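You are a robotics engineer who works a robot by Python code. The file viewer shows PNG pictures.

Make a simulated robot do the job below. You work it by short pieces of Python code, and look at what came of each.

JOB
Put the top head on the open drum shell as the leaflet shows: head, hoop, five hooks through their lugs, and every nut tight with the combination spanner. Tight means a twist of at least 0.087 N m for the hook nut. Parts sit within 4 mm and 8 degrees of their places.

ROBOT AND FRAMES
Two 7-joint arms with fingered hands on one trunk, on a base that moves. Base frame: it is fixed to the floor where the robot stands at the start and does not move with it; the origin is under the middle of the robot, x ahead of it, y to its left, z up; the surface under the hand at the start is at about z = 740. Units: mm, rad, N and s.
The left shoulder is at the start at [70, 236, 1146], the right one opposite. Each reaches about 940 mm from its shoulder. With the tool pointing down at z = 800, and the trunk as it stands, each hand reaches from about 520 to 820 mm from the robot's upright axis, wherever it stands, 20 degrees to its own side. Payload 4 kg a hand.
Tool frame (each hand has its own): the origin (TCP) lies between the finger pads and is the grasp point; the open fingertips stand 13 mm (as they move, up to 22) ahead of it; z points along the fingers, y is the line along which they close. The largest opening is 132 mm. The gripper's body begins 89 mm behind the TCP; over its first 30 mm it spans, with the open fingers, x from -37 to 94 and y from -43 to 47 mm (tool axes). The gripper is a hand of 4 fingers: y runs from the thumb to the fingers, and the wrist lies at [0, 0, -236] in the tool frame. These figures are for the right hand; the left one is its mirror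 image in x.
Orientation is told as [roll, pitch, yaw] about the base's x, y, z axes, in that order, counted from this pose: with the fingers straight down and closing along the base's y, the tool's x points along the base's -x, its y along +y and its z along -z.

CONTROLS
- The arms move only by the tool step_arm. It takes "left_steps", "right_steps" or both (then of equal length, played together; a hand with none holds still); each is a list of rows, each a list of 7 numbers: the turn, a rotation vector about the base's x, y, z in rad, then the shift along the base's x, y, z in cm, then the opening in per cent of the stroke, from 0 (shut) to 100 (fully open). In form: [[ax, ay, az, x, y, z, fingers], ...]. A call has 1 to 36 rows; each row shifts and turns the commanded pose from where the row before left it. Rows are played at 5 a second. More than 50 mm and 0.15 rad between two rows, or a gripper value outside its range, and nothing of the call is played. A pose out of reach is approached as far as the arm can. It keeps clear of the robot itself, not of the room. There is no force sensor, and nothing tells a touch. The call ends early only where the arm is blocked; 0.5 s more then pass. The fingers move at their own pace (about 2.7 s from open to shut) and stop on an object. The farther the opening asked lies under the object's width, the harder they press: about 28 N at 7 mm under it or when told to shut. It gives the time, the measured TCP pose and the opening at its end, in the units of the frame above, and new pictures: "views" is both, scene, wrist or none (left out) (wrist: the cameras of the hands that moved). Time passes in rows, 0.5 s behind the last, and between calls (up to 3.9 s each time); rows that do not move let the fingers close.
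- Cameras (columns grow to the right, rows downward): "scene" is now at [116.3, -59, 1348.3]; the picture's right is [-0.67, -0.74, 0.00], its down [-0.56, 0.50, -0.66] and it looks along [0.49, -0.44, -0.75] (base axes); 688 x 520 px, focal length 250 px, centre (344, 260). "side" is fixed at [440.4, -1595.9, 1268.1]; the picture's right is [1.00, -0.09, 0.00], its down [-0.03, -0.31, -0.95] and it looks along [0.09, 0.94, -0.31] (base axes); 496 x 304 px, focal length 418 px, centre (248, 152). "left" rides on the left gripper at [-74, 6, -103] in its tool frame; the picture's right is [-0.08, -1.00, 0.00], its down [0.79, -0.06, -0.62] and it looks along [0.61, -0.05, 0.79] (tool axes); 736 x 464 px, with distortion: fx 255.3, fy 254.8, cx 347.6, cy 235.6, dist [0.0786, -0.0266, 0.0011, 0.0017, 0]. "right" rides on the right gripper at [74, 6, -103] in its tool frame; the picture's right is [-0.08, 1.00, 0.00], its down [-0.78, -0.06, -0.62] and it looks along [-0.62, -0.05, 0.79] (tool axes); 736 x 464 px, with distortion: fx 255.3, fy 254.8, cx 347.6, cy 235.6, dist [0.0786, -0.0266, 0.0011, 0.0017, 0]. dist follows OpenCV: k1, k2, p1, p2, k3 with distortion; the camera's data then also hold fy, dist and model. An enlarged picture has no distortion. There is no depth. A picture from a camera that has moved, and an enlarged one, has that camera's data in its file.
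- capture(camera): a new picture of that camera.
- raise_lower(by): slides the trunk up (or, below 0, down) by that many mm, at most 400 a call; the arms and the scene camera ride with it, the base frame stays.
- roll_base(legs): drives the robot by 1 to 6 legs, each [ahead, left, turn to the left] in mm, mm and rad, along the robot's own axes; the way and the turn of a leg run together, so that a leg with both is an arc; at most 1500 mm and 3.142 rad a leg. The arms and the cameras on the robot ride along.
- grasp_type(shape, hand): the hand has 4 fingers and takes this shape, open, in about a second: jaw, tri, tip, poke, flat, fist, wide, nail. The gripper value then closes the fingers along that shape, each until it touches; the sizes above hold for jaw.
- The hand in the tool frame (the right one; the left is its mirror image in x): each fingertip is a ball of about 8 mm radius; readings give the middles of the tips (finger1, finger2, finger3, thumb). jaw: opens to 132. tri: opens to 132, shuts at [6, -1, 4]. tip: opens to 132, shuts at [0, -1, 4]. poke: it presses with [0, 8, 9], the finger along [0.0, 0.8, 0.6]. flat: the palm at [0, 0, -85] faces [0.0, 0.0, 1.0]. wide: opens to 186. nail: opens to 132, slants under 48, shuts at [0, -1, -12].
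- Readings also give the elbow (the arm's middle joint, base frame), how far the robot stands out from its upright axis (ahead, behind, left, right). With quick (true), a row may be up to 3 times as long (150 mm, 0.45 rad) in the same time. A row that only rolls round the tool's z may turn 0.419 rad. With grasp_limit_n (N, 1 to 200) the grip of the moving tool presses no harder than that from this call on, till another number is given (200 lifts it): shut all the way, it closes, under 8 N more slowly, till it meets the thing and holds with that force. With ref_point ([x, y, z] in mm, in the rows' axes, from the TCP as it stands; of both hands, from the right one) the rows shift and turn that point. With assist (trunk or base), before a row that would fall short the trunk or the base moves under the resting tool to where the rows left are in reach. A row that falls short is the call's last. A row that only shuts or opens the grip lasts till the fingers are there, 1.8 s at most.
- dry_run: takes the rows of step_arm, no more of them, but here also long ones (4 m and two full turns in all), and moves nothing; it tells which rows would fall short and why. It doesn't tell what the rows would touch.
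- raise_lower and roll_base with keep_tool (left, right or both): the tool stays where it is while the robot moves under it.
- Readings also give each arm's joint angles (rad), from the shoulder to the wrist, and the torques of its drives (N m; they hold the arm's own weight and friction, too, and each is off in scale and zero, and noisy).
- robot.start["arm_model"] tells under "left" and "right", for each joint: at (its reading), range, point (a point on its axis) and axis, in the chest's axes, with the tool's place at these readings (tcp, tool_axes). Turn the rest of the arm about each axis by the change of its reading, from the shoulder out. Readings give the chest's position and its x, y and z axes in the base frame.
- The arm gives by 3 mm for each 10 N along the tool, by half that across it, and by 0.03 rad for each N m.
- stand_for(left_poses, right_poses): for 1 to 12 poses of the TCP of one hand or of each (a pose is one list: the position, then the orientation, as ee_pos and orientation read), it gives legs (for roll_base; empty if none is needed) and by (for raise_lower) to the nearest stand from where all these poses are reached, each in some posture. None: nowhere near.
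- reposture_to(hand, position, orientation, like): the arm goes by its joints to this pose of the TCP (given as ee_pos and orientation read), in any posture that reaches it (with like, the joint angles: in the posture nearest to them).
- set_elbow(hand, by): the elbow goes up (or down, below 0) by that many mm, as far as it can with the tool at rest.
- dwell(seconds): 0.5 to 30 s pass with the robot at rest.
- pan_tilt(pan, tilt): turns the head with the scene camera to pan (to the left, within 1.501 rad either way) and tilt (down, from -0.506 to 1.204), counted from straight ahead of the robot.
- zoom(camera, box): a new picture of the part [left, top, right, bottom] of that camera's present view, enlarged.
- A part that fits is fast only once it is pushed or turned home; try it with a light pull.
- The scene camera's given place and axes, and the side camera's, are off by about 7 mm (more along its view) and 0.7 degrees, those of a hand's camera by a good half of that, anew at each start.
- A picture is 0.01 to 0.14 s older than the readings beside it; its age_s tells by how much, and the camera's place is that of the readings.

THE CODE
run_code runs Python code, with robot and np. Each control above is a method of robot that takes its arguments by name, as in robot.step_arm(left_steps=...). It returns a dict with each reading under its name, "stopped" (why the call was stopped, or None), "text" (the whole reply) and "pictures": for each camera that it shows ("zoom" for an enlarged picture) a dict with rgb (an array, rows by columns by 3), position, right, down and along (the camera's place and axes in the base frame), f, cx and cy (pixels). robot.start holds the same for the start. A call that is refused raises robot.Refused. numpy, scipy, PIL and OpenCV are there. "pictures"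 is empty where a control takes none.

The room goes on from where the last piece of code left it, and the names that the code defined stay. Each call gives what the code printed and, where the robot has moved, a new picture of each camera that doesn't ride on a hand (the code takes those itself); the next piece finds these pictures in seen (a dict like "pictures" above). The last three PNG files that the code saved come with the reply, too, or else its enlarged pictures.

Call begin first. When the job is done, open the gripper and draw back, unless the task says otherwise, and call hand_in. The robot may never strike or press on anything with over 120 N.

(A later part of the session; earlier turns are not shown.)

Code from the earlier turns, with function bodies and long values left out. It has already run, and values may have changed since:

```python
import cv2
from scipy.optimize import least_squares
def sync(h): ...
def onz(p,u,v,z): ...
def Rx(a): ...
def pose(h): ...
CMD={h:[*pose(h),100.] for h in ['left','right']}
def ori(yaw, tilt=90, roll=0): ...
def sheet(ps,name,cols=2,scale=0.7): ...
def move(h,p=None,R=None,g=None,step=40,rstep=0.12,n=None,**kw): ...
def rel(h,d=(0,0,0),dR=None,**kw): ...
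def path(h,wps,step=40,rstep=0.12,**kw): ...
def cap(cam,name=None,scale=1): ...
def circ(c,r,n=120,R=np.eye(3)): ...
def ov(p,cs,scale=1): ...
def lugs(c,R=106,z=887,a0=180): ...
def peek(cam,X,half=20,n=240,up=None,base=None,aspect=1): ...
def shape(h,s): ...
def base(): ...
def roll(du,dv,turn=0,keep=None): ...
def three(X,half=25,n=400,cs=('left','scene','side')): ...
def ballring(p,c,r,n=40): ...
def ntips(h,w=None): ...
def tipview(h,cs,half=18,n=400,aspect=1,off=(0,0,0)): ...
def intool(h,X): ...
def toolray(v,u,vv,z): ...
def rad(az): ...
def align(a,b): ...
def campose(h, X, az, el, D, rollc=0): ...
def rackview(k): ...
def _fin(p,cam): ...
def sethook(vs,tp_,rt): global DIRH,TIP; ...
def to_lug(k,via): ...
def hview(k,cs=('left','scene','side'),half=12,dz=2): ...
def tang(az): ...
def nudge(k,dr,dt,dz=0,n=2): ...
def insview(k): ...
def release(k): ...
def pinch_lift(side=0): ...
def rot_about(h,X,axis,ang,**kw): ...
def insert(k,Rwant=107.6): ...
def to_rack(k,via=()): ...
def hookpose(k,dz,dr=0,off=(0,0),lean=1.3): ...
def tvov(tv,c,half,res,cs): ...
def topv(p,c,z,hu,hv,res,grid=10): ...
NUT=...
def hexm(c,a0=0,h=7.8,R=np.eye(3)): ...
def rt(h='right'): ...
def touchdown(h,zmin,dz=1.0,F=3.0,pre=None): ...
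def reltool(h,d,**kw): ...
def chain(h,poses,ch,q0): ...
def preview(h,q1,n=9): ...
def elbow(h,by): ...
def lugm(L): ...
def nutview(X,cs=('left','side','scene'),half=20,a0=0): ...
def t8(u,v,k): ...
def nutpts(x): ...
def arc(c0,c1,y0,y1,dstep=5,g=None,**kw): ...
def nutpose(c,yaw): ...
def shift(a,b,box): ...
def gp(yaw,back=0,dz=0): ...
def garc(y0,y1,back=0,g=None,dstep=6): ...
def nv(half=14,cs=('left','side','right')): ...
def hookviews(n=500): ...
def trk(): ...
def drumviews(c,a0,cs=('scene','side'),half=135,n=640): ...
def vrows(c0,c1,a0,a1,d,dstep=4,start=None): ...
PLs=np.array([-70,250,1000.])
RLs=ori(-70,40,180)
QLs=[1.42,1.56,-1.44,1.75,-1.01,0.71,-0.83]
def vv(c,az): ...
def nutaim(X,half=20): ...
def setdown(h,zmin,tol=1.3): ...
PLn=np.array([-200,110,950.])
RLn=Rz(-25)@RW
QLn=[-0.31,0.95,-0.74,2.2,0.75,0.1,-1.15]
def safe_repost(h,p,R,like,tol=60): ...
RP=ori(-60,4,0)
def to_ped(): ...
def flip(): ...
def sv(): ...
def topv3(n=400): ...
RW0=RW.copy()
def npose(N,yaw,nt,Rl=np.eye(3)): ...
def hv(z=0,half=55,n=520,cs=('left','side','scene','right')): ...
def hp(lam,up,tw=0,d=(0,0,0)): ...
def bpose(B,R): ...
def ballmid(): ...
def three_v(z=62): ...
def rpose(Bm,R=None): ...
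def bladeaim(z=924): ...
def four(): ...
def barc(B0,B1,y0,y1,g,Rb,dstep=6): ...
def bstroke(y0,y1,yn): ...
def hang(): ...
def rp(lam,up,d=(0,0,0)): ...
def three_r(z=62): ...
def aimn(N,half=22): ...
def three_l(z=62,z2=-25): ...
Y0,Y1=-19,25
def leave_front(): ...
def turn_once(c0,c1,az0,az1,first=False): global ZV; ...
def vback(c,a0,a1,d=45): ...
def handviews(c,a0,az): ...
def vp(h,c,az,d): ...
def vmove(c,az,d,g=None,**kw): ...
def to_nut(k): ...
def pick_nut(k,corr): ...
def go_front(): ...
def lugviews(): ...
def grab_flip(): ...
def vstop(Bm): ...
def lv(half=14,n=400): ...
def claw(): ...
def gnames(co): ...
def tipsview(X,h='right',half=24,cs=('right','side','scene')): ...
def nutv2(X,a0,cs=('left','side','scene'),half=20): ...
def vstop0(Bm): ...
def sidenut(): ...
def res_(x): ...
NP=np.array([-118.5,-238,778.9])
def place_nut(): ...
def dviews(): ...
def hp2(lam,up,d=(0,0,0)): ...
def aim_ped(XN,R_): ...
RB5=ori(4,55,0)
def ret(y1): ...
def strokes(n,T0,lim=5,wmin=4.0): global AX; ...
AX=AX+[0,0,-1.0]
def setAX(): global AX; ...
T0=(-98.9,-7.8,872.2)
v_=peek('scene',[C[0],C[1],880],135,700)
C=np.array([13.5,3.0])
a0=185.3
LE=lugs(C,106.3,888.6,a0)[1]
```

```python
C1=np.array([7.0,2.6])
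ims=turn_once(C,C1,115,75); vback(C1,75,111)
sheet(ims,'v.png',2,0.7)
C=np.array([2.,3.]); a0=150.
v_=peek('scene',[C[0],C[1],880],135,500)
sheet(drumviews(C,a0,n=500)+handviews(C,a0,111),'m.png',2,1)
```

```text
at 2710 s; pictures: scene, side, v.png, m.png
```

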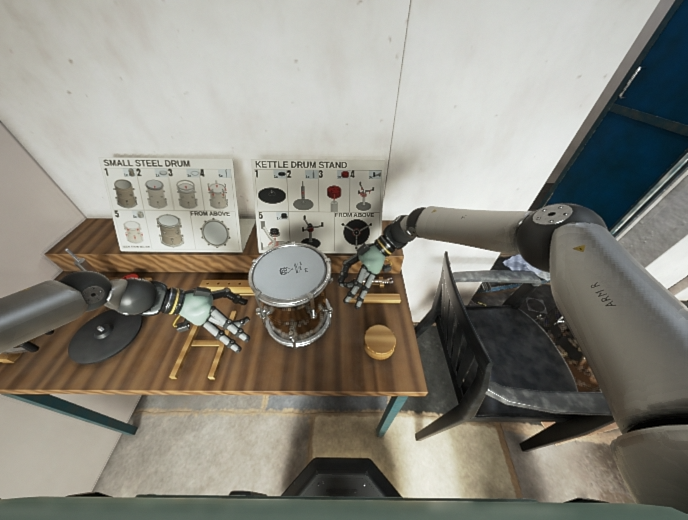

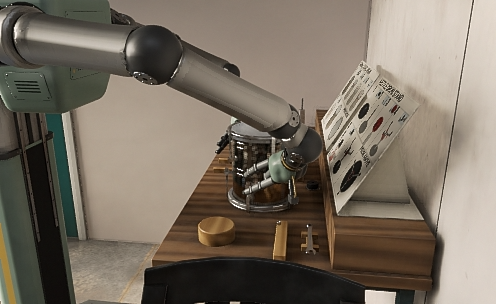

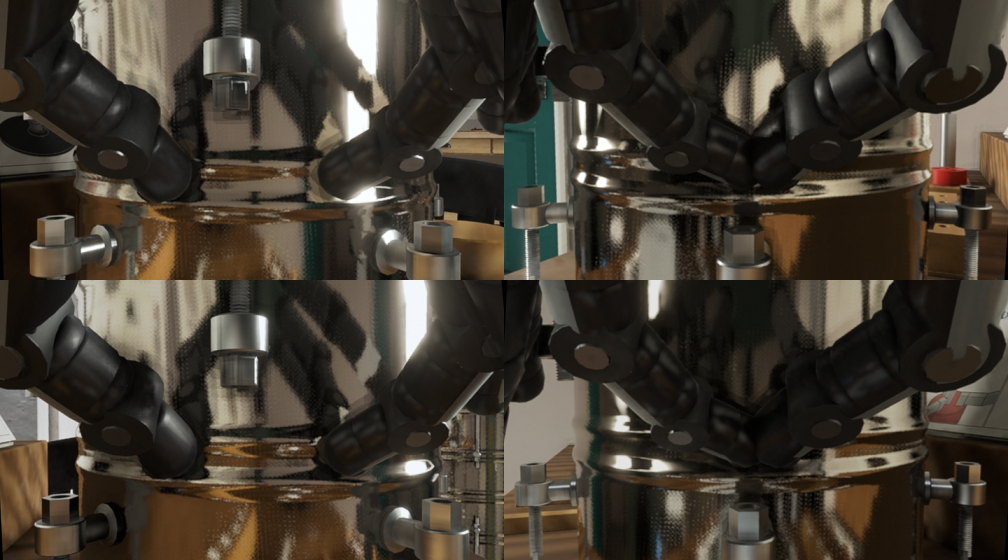

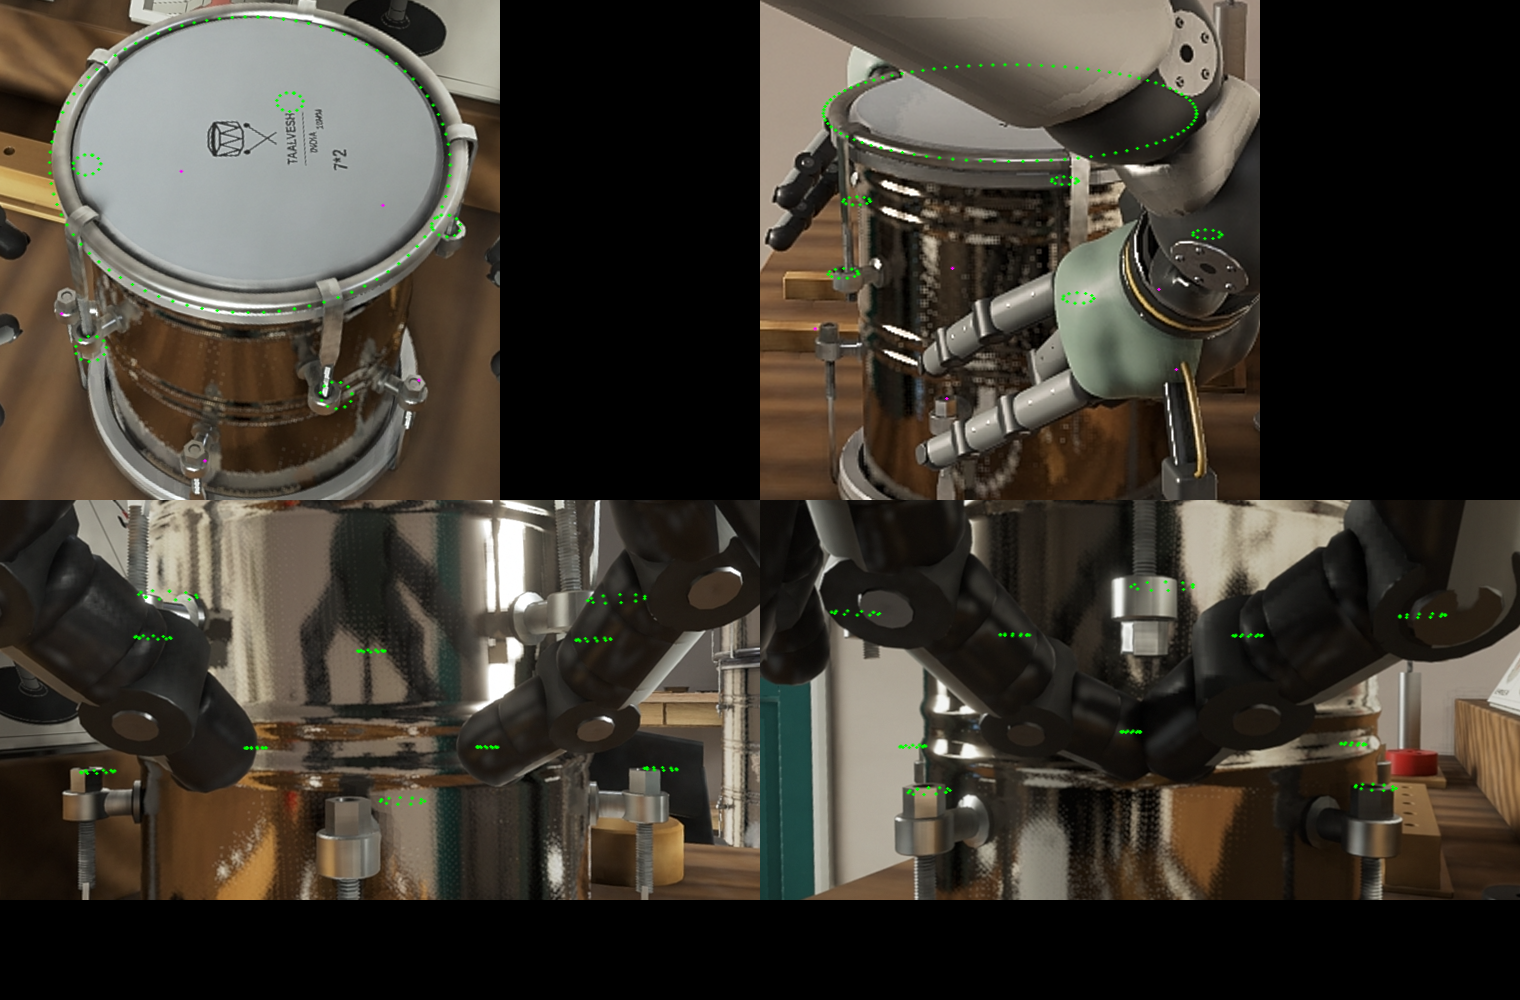

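```python
def fitdrum(v,pts,offs,zs,x0):
    Pm=np.array([onz(v,*p,z) for p,z in zip(pts,zs)]); offs=np.array(offs,float)
    r_=least_squares(lambda x:(np.c_[x[0]+106.3*np.cos(np.radians(x[2]+offs)),x[1]+106.3*np.sin(np.radians(x[2]+offs))]-Pm[:,:2]).ravel(),x0); print(r_.x.round(1),r_.fun.round(1)); return r_.x[:2],r_.x[2]
C,a0=fitdrum(v_,[(88,338),(325,396),(66,297),(196,448),(414,383)],[0,72,-36,36,108],[888.6,888.6,835,835,835],[5,4,146])
MODE={'left':'shut','right':'V'}; ZV=852.
vmove(C,109,45,n=8,grasp_limit_n=200,q=True)
vmove(C,109,12,step=12)
sheet(handviews(C,a0,109),'m.png',2,1)
```

```text
[  5.7   2.2 146.2] [ 2.   1.6  1.6 -0.1 -1.1 -0.1 -2.3 -0.5 -0.3 -0.9]
left pos [-32.3 109.7 857.4] rpy [ -0.   50.1 109.3] w 0.2 | err [-0.3  1.   0.1] [-0.1 -0.   0.3] g 0 q [ 0.86  1.27 -1.19  1.79 -0.69  0.37 -0.75] t 2713.7
right pos [ 39.4 -97.  856.8] rpy [  0.5 -50.  108.4] w 39.0 | err [-0.3  2.6  2. ] [-0.1  0.3 -0.2] g 31 q [ 1.55  0.3  -2.16  1.13 -0.31  0.88 -0.6 ] t 2713.7
at 2714 s; pictures: scene, side, m.png
```

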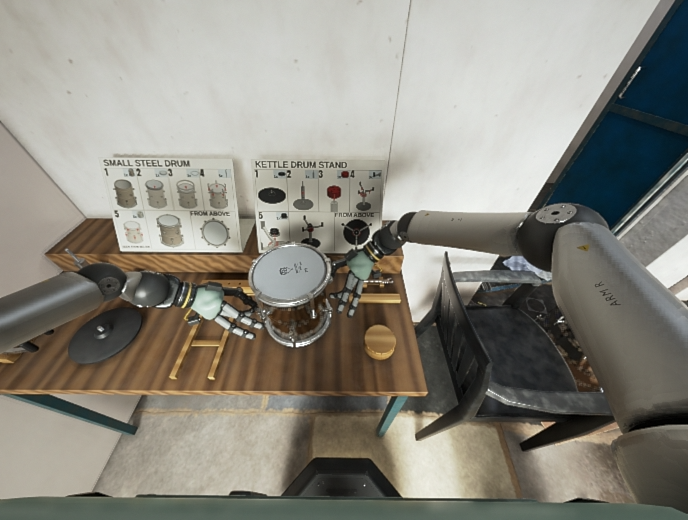

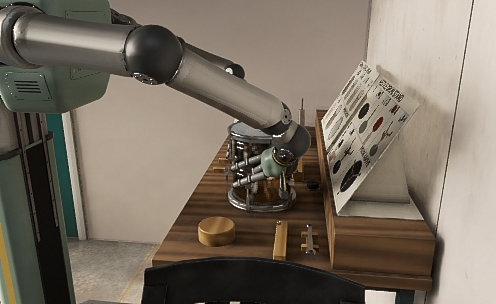

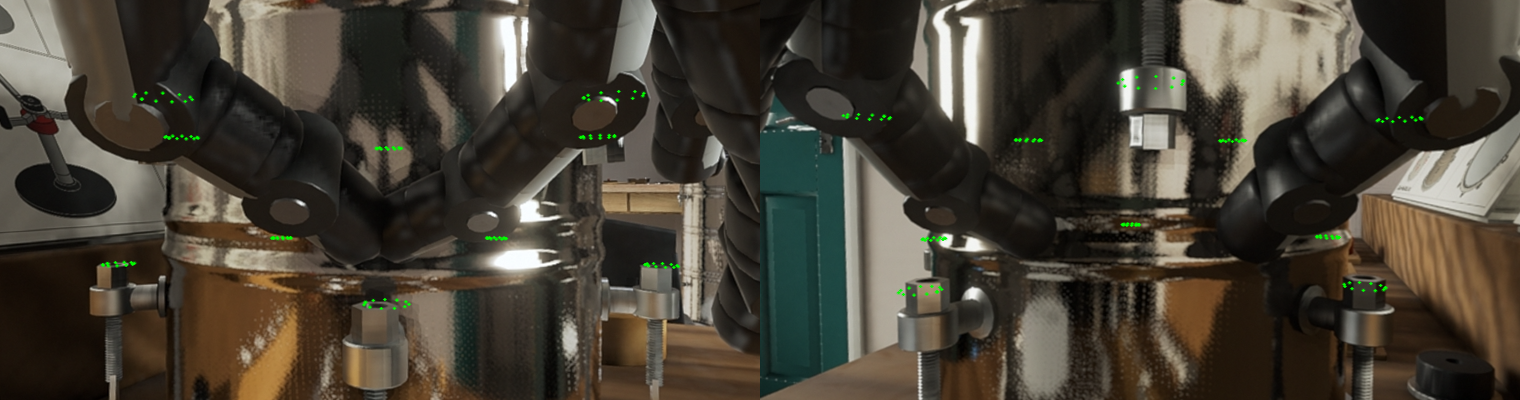

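```python
C=C+[1,0.3]; C1=np.array([-1.0,2.6])
ims=turn_once(C,C1,109,71.5); vback(C1,71.5,108)
C=np.array([3.,2.6]); a0=182.
v_=peek('scene',[C[0],C[1],880],135,500)
sheet(drumviews(C,a0,n=500)+handviews(C,a0,108),'m.png',2,1)
k=4; to_nut(k)
sheet(nutaim(NUT[k]),'v.png',3,0.9)
```

```text
right pos [  66.9 -178.1  772.2] rpy [  0.   -0.1 119.9] w 18.8 | err [-0.9  2.8  0.6] [ 0.   0.  -0.1] g 15 q [ 1.58  0.   -2.19  1.   -1.03  0.33 -1.01] t 2739.0
at 2739 s; pictures: scene, side, m.png, v.png
```

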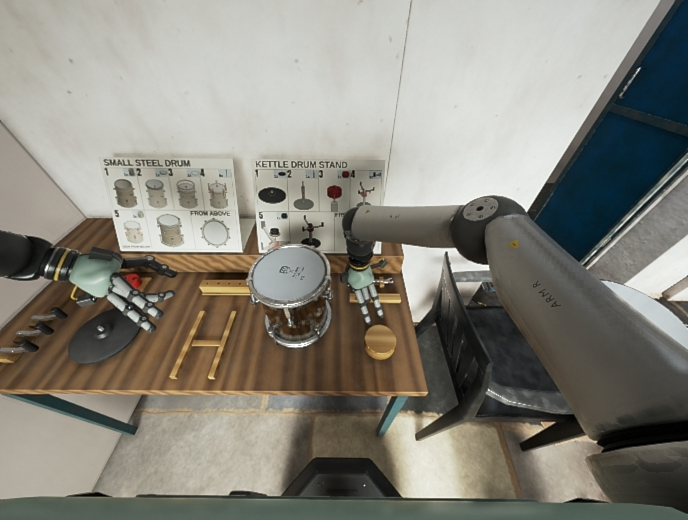

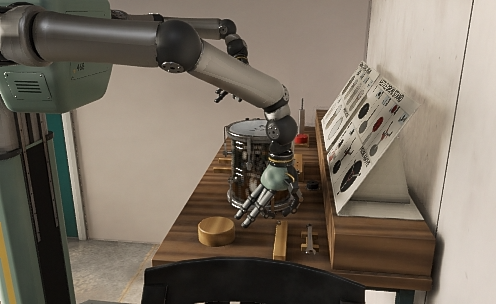

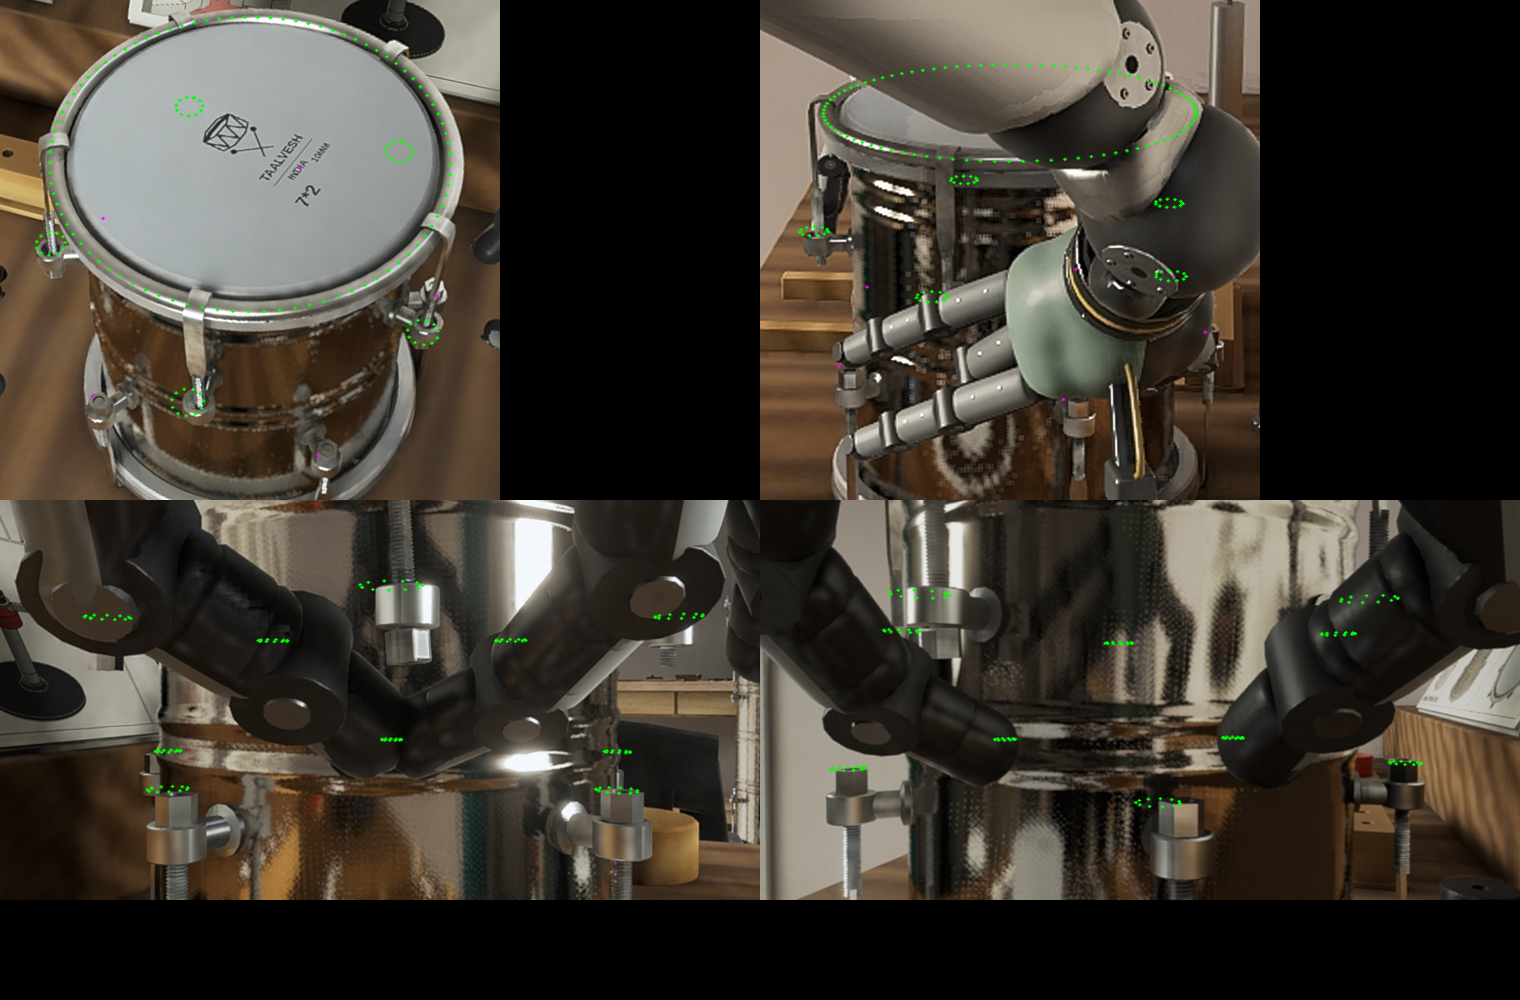

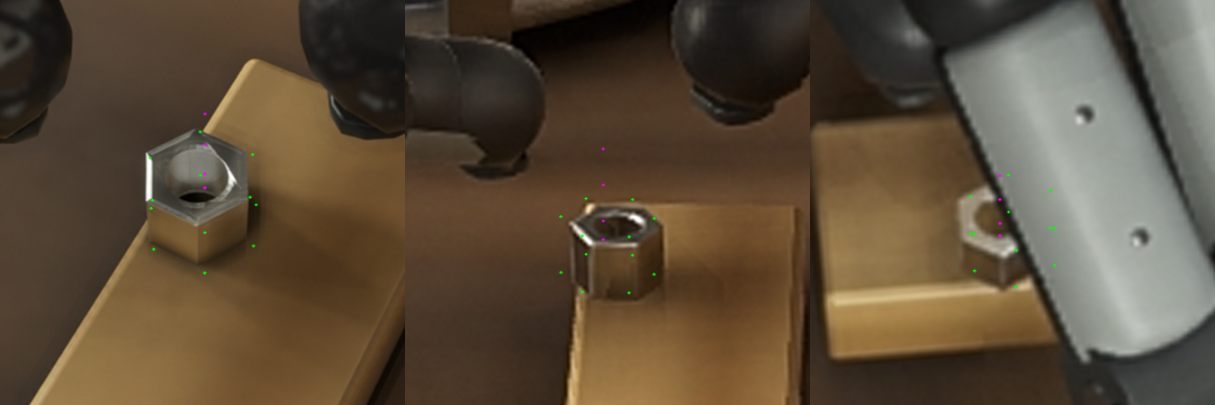

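```python
rel('right',[-0.3,-0.8,-8],n=2)
a=nutaim(NUT[k])[:2]
e_=pose('right')[0]-(NUT[k]+[-1.1,-0.2,0]); print(e_.round(1))
rel('right',[-0.7*e_[0],-0.7*e_[1],-6],n=2,q=True); setdown('right',750.5); rel('right',[0,0,0.5],n=1,q=True)
move('right',g=0,n=4,grasp_limit_n=5); rel('right',[0,0,16],n=3)
p_,R_=pose('right'); sheet(a+nutaim(p_+[0.5,0.5,7.5])[:2],'m.png',4,0.9)
```

```text
right pos [  67.9 -181.1  762.8] rpy [  0.   -0.1 119.9] w 18.8 | err [ 0.4  0.6 -0.8] [ 0.   0.  -0.1] g 15 q [ 1.56 -0.   -2.2   0.98 -1.02  0.32 -1.01] t 2739.9
[ 0.6 -1.7  3.2]
z 756.6 756.0 f -0.5 | z 755.6 755.9 f -0.4 | z 754.6 754.3 f -1.4 | z 753.6 753.7 f -0.1 | z 752.6 750.7 f -0.8 | z 751.6 751.3 f 0.4 | z 750.6 751.2 f 1.1 | 
right pos [  66.5 -179.3  750.8] rpy [  0.   -0.1 119.9] w 6.5 | err [-0.6  1.2 -0.3] [ 0.   0.  -0.1] g 0 q [ 1.53 -0.02 -2.21  0.95 -1.    0.32 -1.02] t 2746.8
right pos [  66.4 -180.7  767.1] rpy [ -0.1  -0.1 119.9] w 5.3 | err [-0.7 -0.2  0. ] [ 0.1 -0.  -0.1] g 0 q [ 1.57  0.   -2.19  1.   -1.02  0.32 -1.01] t 2747.8
at 2748 s; pictures: scene, side, m.png
```

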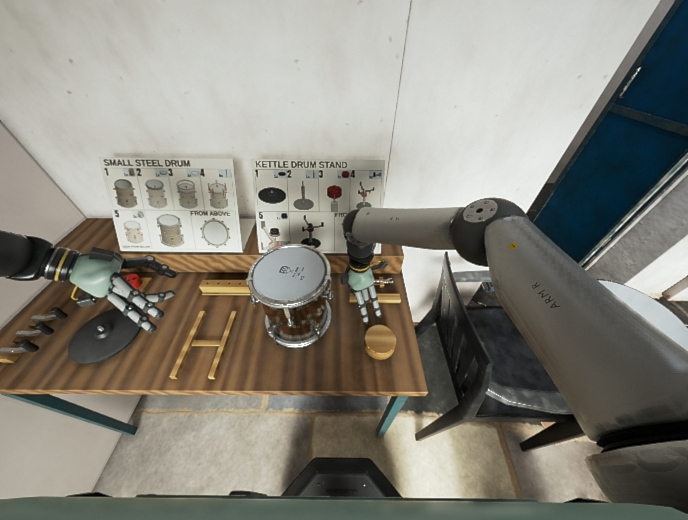

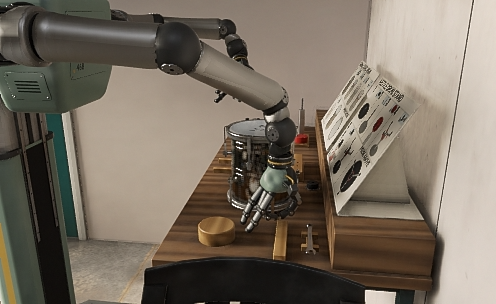

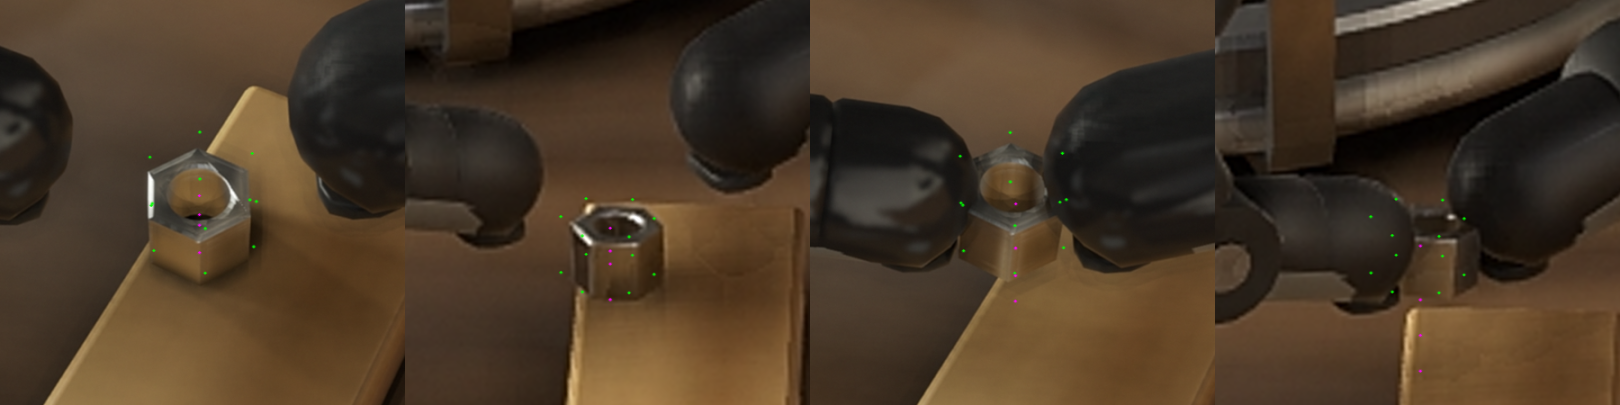

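```python
sheet(place_nut(),'m.png',2,1)
rel('right',[0,0,60],step=30,q=True)
move('right',[-60,-290,960],ori(100,80),step=30,q=True)
b_=cap('scene')
sp=peek('scene',[146,-240,758],75,600,aspect=2.0)
sheet([sp,peek('side',[146,-240,758],40,600,aspect=1.0)],'v.png',2,0.8)
```

```text
right pos [-117.7 -239.6  775.5] rpy [  0.   -0.1 119.9] w 5.3 | err [ 0.6  0.4 -0.5] [ 0.   0.  -0.1] g 0 q [ 1.66  0.39 -2.14  1.92 -1.03 -0.1  -0.62] t 2750.9
e [ 1.6  0.4 -0.5]
z 775.0 775.2 f 0.6 | z 774.0 773.6 f 1.5 | z 773.0 774.7 f 2.4 | z 772.0 774.3 f 1.5 | z 771.0 772.5 f 3.8 |
at 2760 s; pictures: scene, side, m.png, v.png
```

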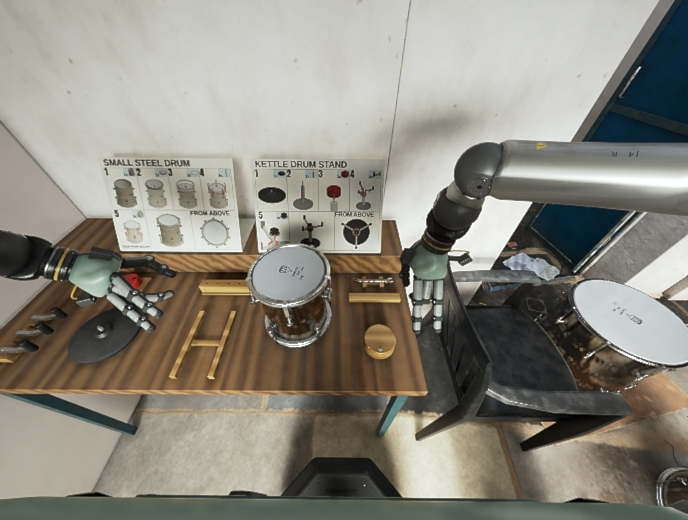

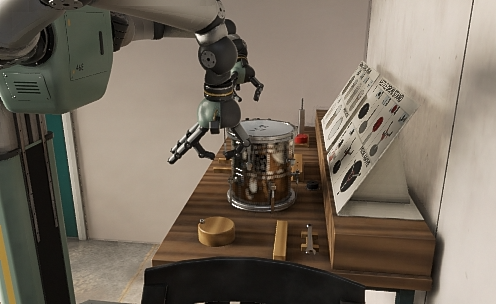

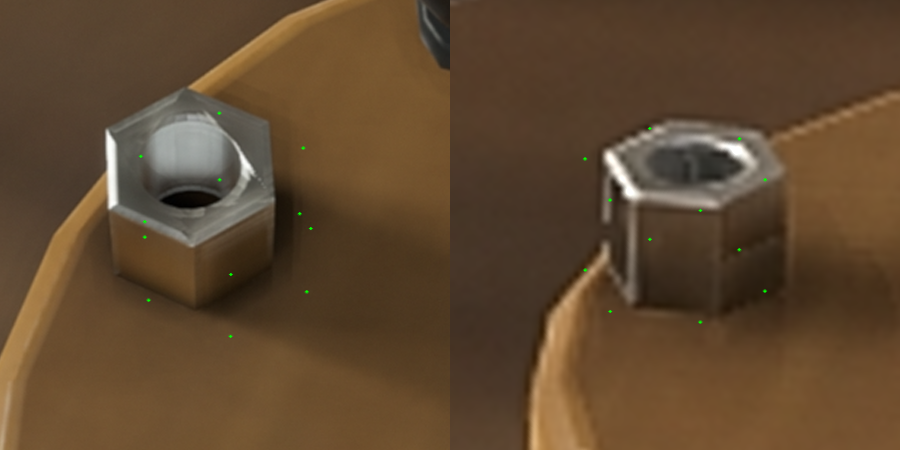

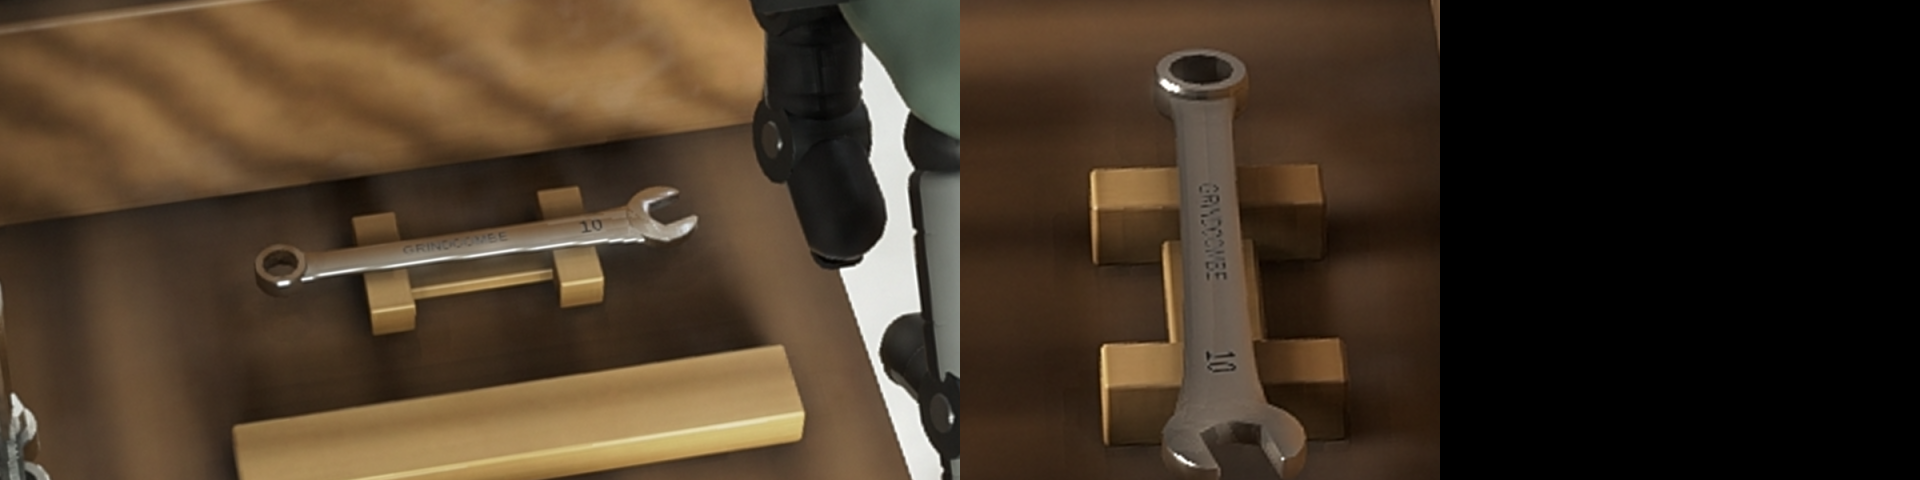

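```python
RW=RW0
move('right',[10,-290,1030],ori(55,55),g=22,step=30,rstep=0.1,q=True)
shape('right','tip'); move('right',g=0,n=8,q=True,grasp_limit_n=30)
b_,_=base(); roll(-654-b_[0],-146-b_[1])
move('left',PLn,RLn,g=15,step=30,rstep=0.1,q=True); safe_repost('left',PLn,RLn,QLn,90)
move('left',[-175,0,880],RW,step=30,q=True)
L0=np.array([-102.5,-5.5,888.6])
V=[peek(c_,L0+[0,0,-8],16,400) for c_ in ('left','side','scene')]
sheet([ov(v,lugm(L0)) for v in V]+lugviews()[2:]+[peek('scene',L0+[0,0,30],55,400)],'m.png',3,1)
to_ped()
sheet(nutv2(NP,0),'a.png',cols=3,scale=1)
```

```text
base (array([-654.515, -140.155]), np.float64(-0.08594366926962356))
left pos [-170.   245.4  998.3] rpy [  0.3  50.1 110.3] w 40.7 | err [0. 0. 0.] [0. 0. 0.] g 31 q [ 1.1   1.58 -1.12  1.75 -1.01  0.72 -0.84] t 2771.7
right pos [ -90.5 -294.1 1030.3] rpy [  0.2 -35.2  55. ] w 0.0 | err [0. 0. 0.] [0. 0. 0.] g 0 q [ 1.91  1.01 -1.79  2.02 -0.93  0.13  0.14] t 2771.7
q [-0.27  1.33 -0.88  2.24  0.92  0.14 -0.83] e 0.0 dev 11
left pos [-199.2  110.5  950.7] rpy [177.1  86.2 -28.2] w 19.9 | err [0.8 0.5 0.7] [-0.1  0.2 -0.3] g 15 q [-0.29  1.35 -0.87  2.25  0.92  0.14 -0.81] t 2776.9
left pos [-136.7 -208.   820.8] rpy [ -2.9 -85.6 -57. ] w 19.9 | err [-0.7 -0.2 -0.5] [0.2 0.4 0. ] g 15 q [ 0.16  0.49 -0.78  1.69 -0.27  0.16  1.99] t 2785.3
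left pos [-120.8 -235.4  793.3] rpy [ -1.3 -85.7 -58.7] w 19.9 | err [-0.6 -1.5  0.1] [0.2 0.3 0. ] g 15 q [ 0.21  0.39 -0.81  1.53 -0.26  0.21  1.93] t 2786.4
at 2786 s; pictures: scene, side, m.png, a.png
```

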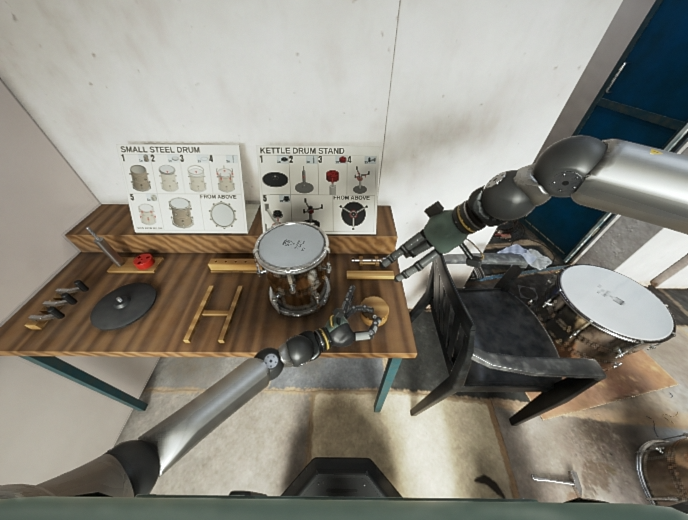

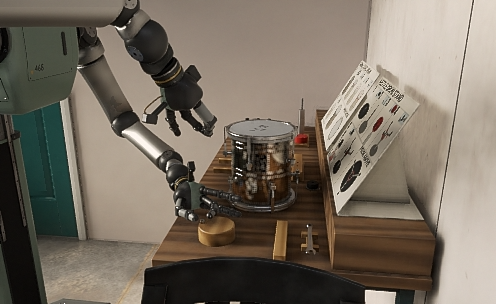

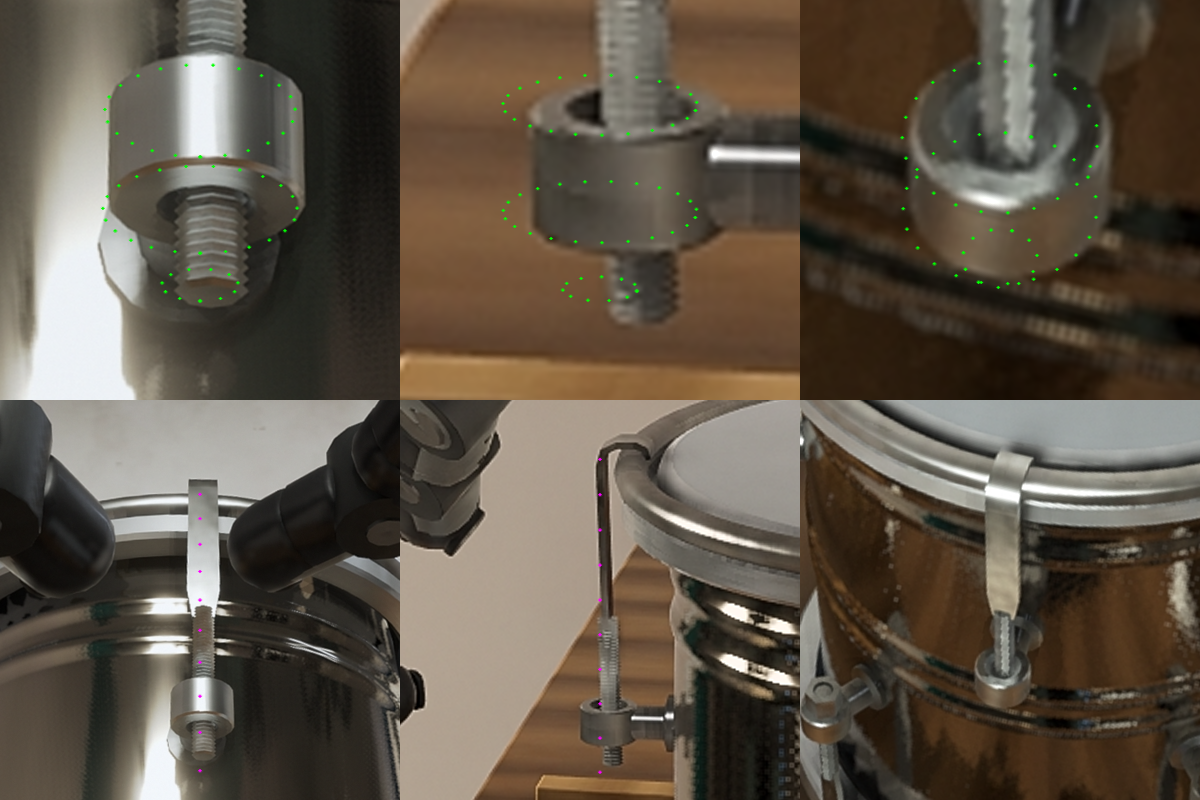

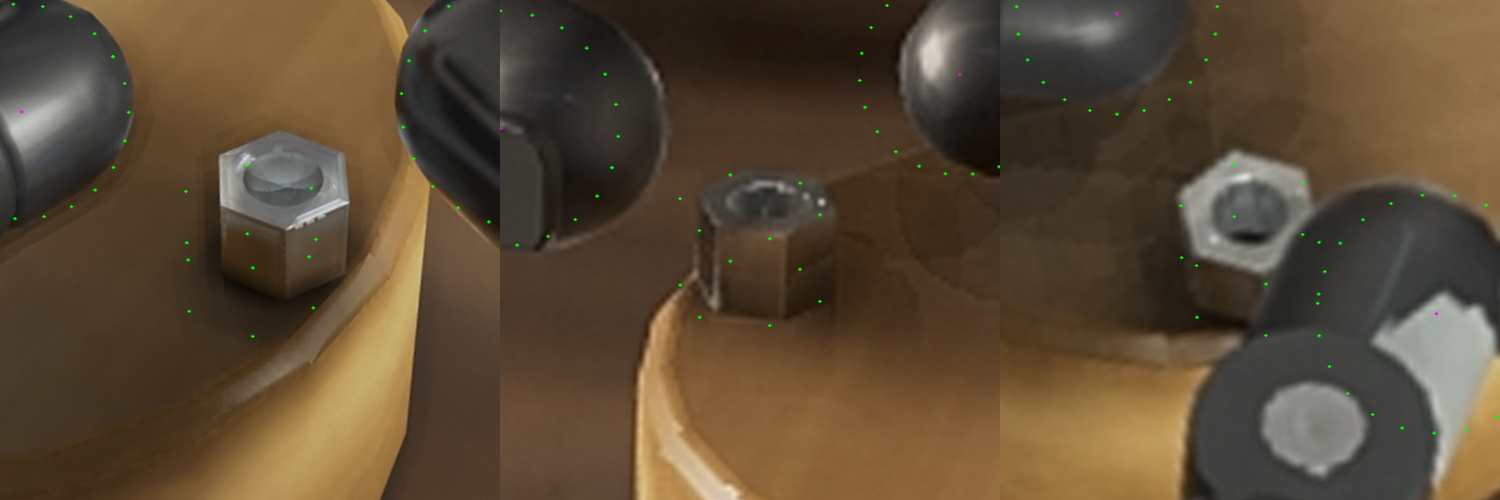

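```python
L0=np.array([-100.5,-6.0,888.6])
v_=peek('left',NP,20,500); XN=onz(v_,284,180,783); XN[2]=778.9; print(XN)
aim_ped(XN+RP@np.array([0,-0.9,-0.4])*[1,1,0],RP)
sheet(nutv2(XN,0),'a.png',cols=3,scale=1)
```

```text
[-119.184 -242.602  778.9  ]
z 785.0 785.7 f 0.4 | z 784.0 784.4 f 0.5 | z 783.0 783.4 f 1.4 | 
left pos [-120.2 -236.9  783.4] rpy [ -0.5 -85.6 -59.7] w 19.9 | err [ 0.5 -1.1  0.4] [ 0.3  0.2 -0.1] g 15 q [ 0.21  0.38 -0.82  1.5  -0.26  0.22  1.92] t 2789.2
at 2789 s; pictures: scene, side, a.png
```

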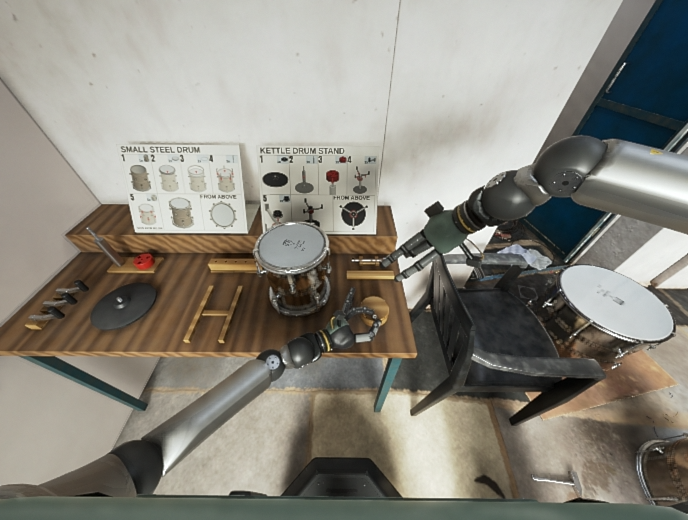

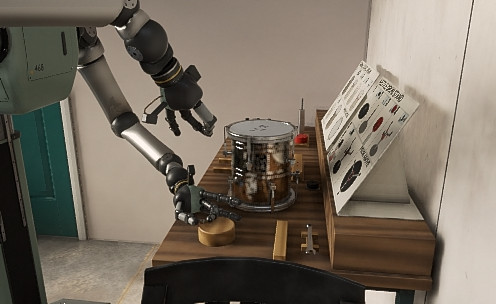

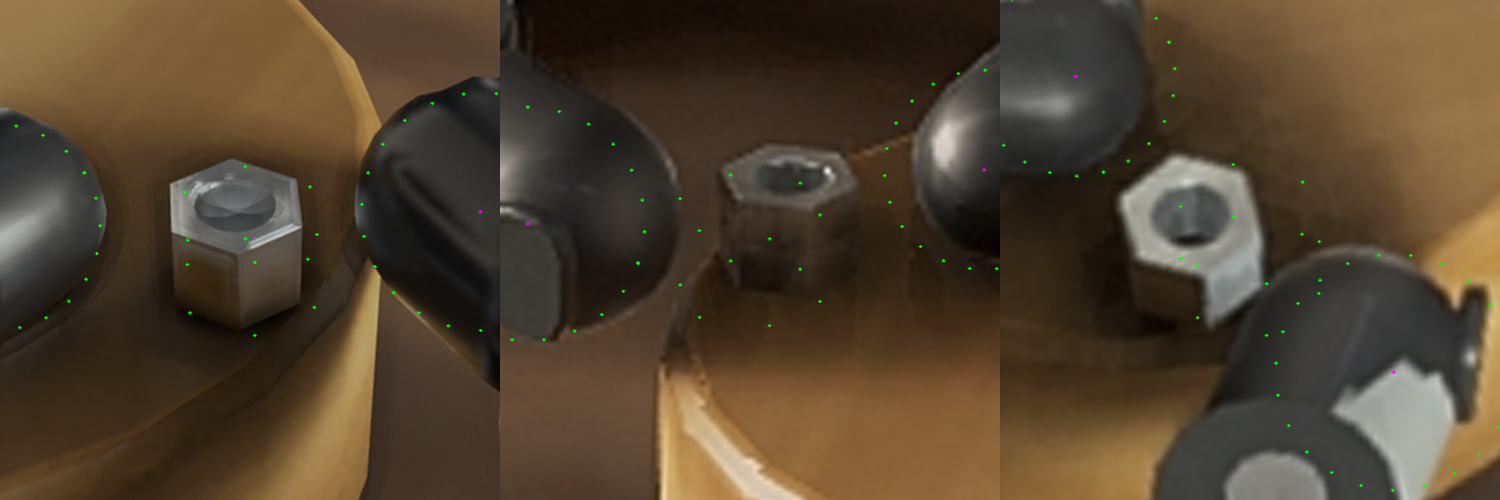

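```python
move('left',g=10,n=3,q=True)
a=nutv2(XN,0,cs=('left',))
rel('left',[0,0,-0.8],n=1,q=True)
sheet([cv2.resize(a[0],(400,400))]+grab_flip(),'a.png',cols=5,scale=0.9)
```

```text
left pos [-120.6 -235.3  796.3] rpy [ -1.2 -85.6 -58.8] w 8.6 | err [0.1 0.6 0.1] [0.3 0.3 0. ] g 0 q [ 0.21  0.39 -0.81  1.54 -0.27  0.19  1.93] t 2794.7
gap 7.4
left pos [-175.1  -10.2  875.7] rpy [-178.9   85.8    1.2] w 8.7 | err [-0.1 -0.2  0.7] [ 0.1 -0.2  0.1] g 0 q [-0.2   0.48 -0.98  2.01  1.05  0.04 -1.47] t 2801.4
[[-23.2  89.9  -3.1]
 [ -0.4  10.8   4.4]
 [ 23.4  89.8  -3.5]
 [ -0.2 -13.9   4.2]]
left pos [-133.1   -1.1  861.8] rpy [179.2  85.8  -0.8] w 8.7 | err [ 1.9  0.9 -0.2] [-0.1 -0.2 -0.1] g 0 q [-0.12  0.47 -0.95  1.9   1.01 -0.   -1.38] t 2802.6
at 2803 s; pictures: scene, side, a.png
```

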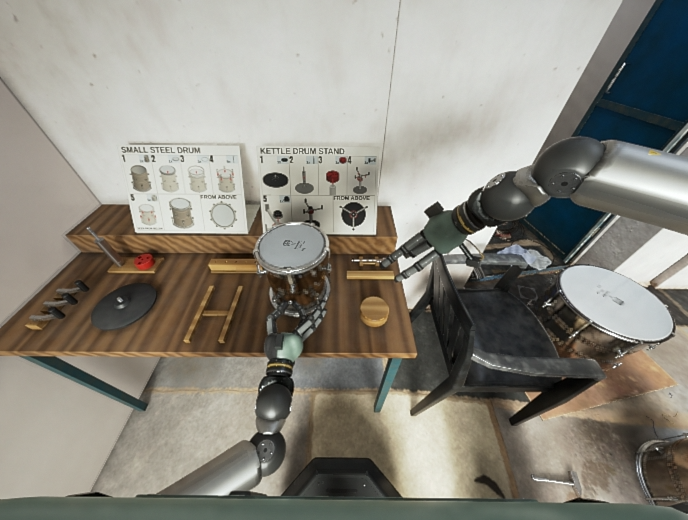

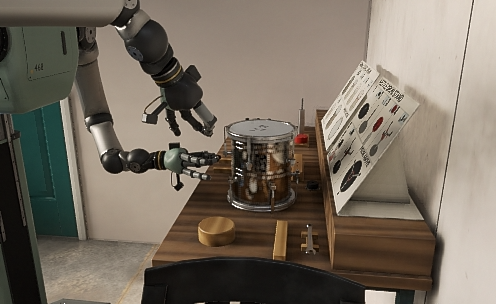

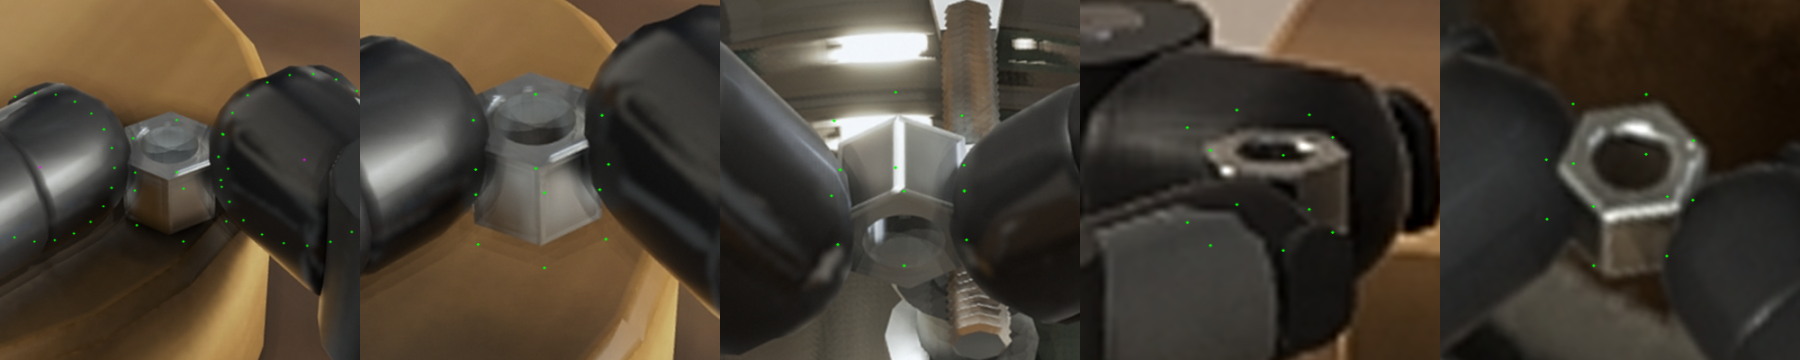

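```python
Bm=np.array([-113.,-9.7,930.])
path('right',[([-150,-120,1020],ori(25,55,0),0),([-150,-20,995],ori(5,55,0),0),(*rpose(Bm+[-25,-2,30],RB5),0),(*rpose(Bm+[-10,-1,6],RB5),0),(*rpose(Bm+[-3,0,0],RB5),0,3),(*rpose(Bm,RB5),0,2)],step=25,rstep=0.1)
NT=np.array([2.3,-1.5,5.7]); RW=RW0
ROD=np.array([-99.3,-6.3,871.5])
c=np.array([-101.0,-7.2,864.5])
path('left',[(*nutpose(c+[-20,0,-3],-19),0,5),(*nutpose(c+[0,0,-2],-19),0,5),(*nutpose(c,-19),0,2)])
sheet(lv()+[claw()]+bladeaim(930)+[peek('side',L0+[3,0,55],30,400)],'a.png',cols=4,scale=1)
```

```text
right pos [-115.    -9.1  932.5] rpy [  0.1 -34.7   4. ] w 0.0 | err [ 0.5 -0.2 -1.1] [0.1 0.3 0. ] g 0 q [ 1.94 -0.24 -2.    1.64 -1.18 -0.28  1.83] t 2807.2
left pos [-109.1   -6.   861.5] rpy [177.   86.1 -21.9] w 8.7 | err [-1.4  0.  -0.4] [-0.2  0.2  0. ] g 0 q [-0.01  0.72 -0.93  1.9   0.7   0.04 -1.09] t 2810.4
nut [-103.4   -6.4  864.2]
at 2810 s; pictures: scene, side, a.png
```

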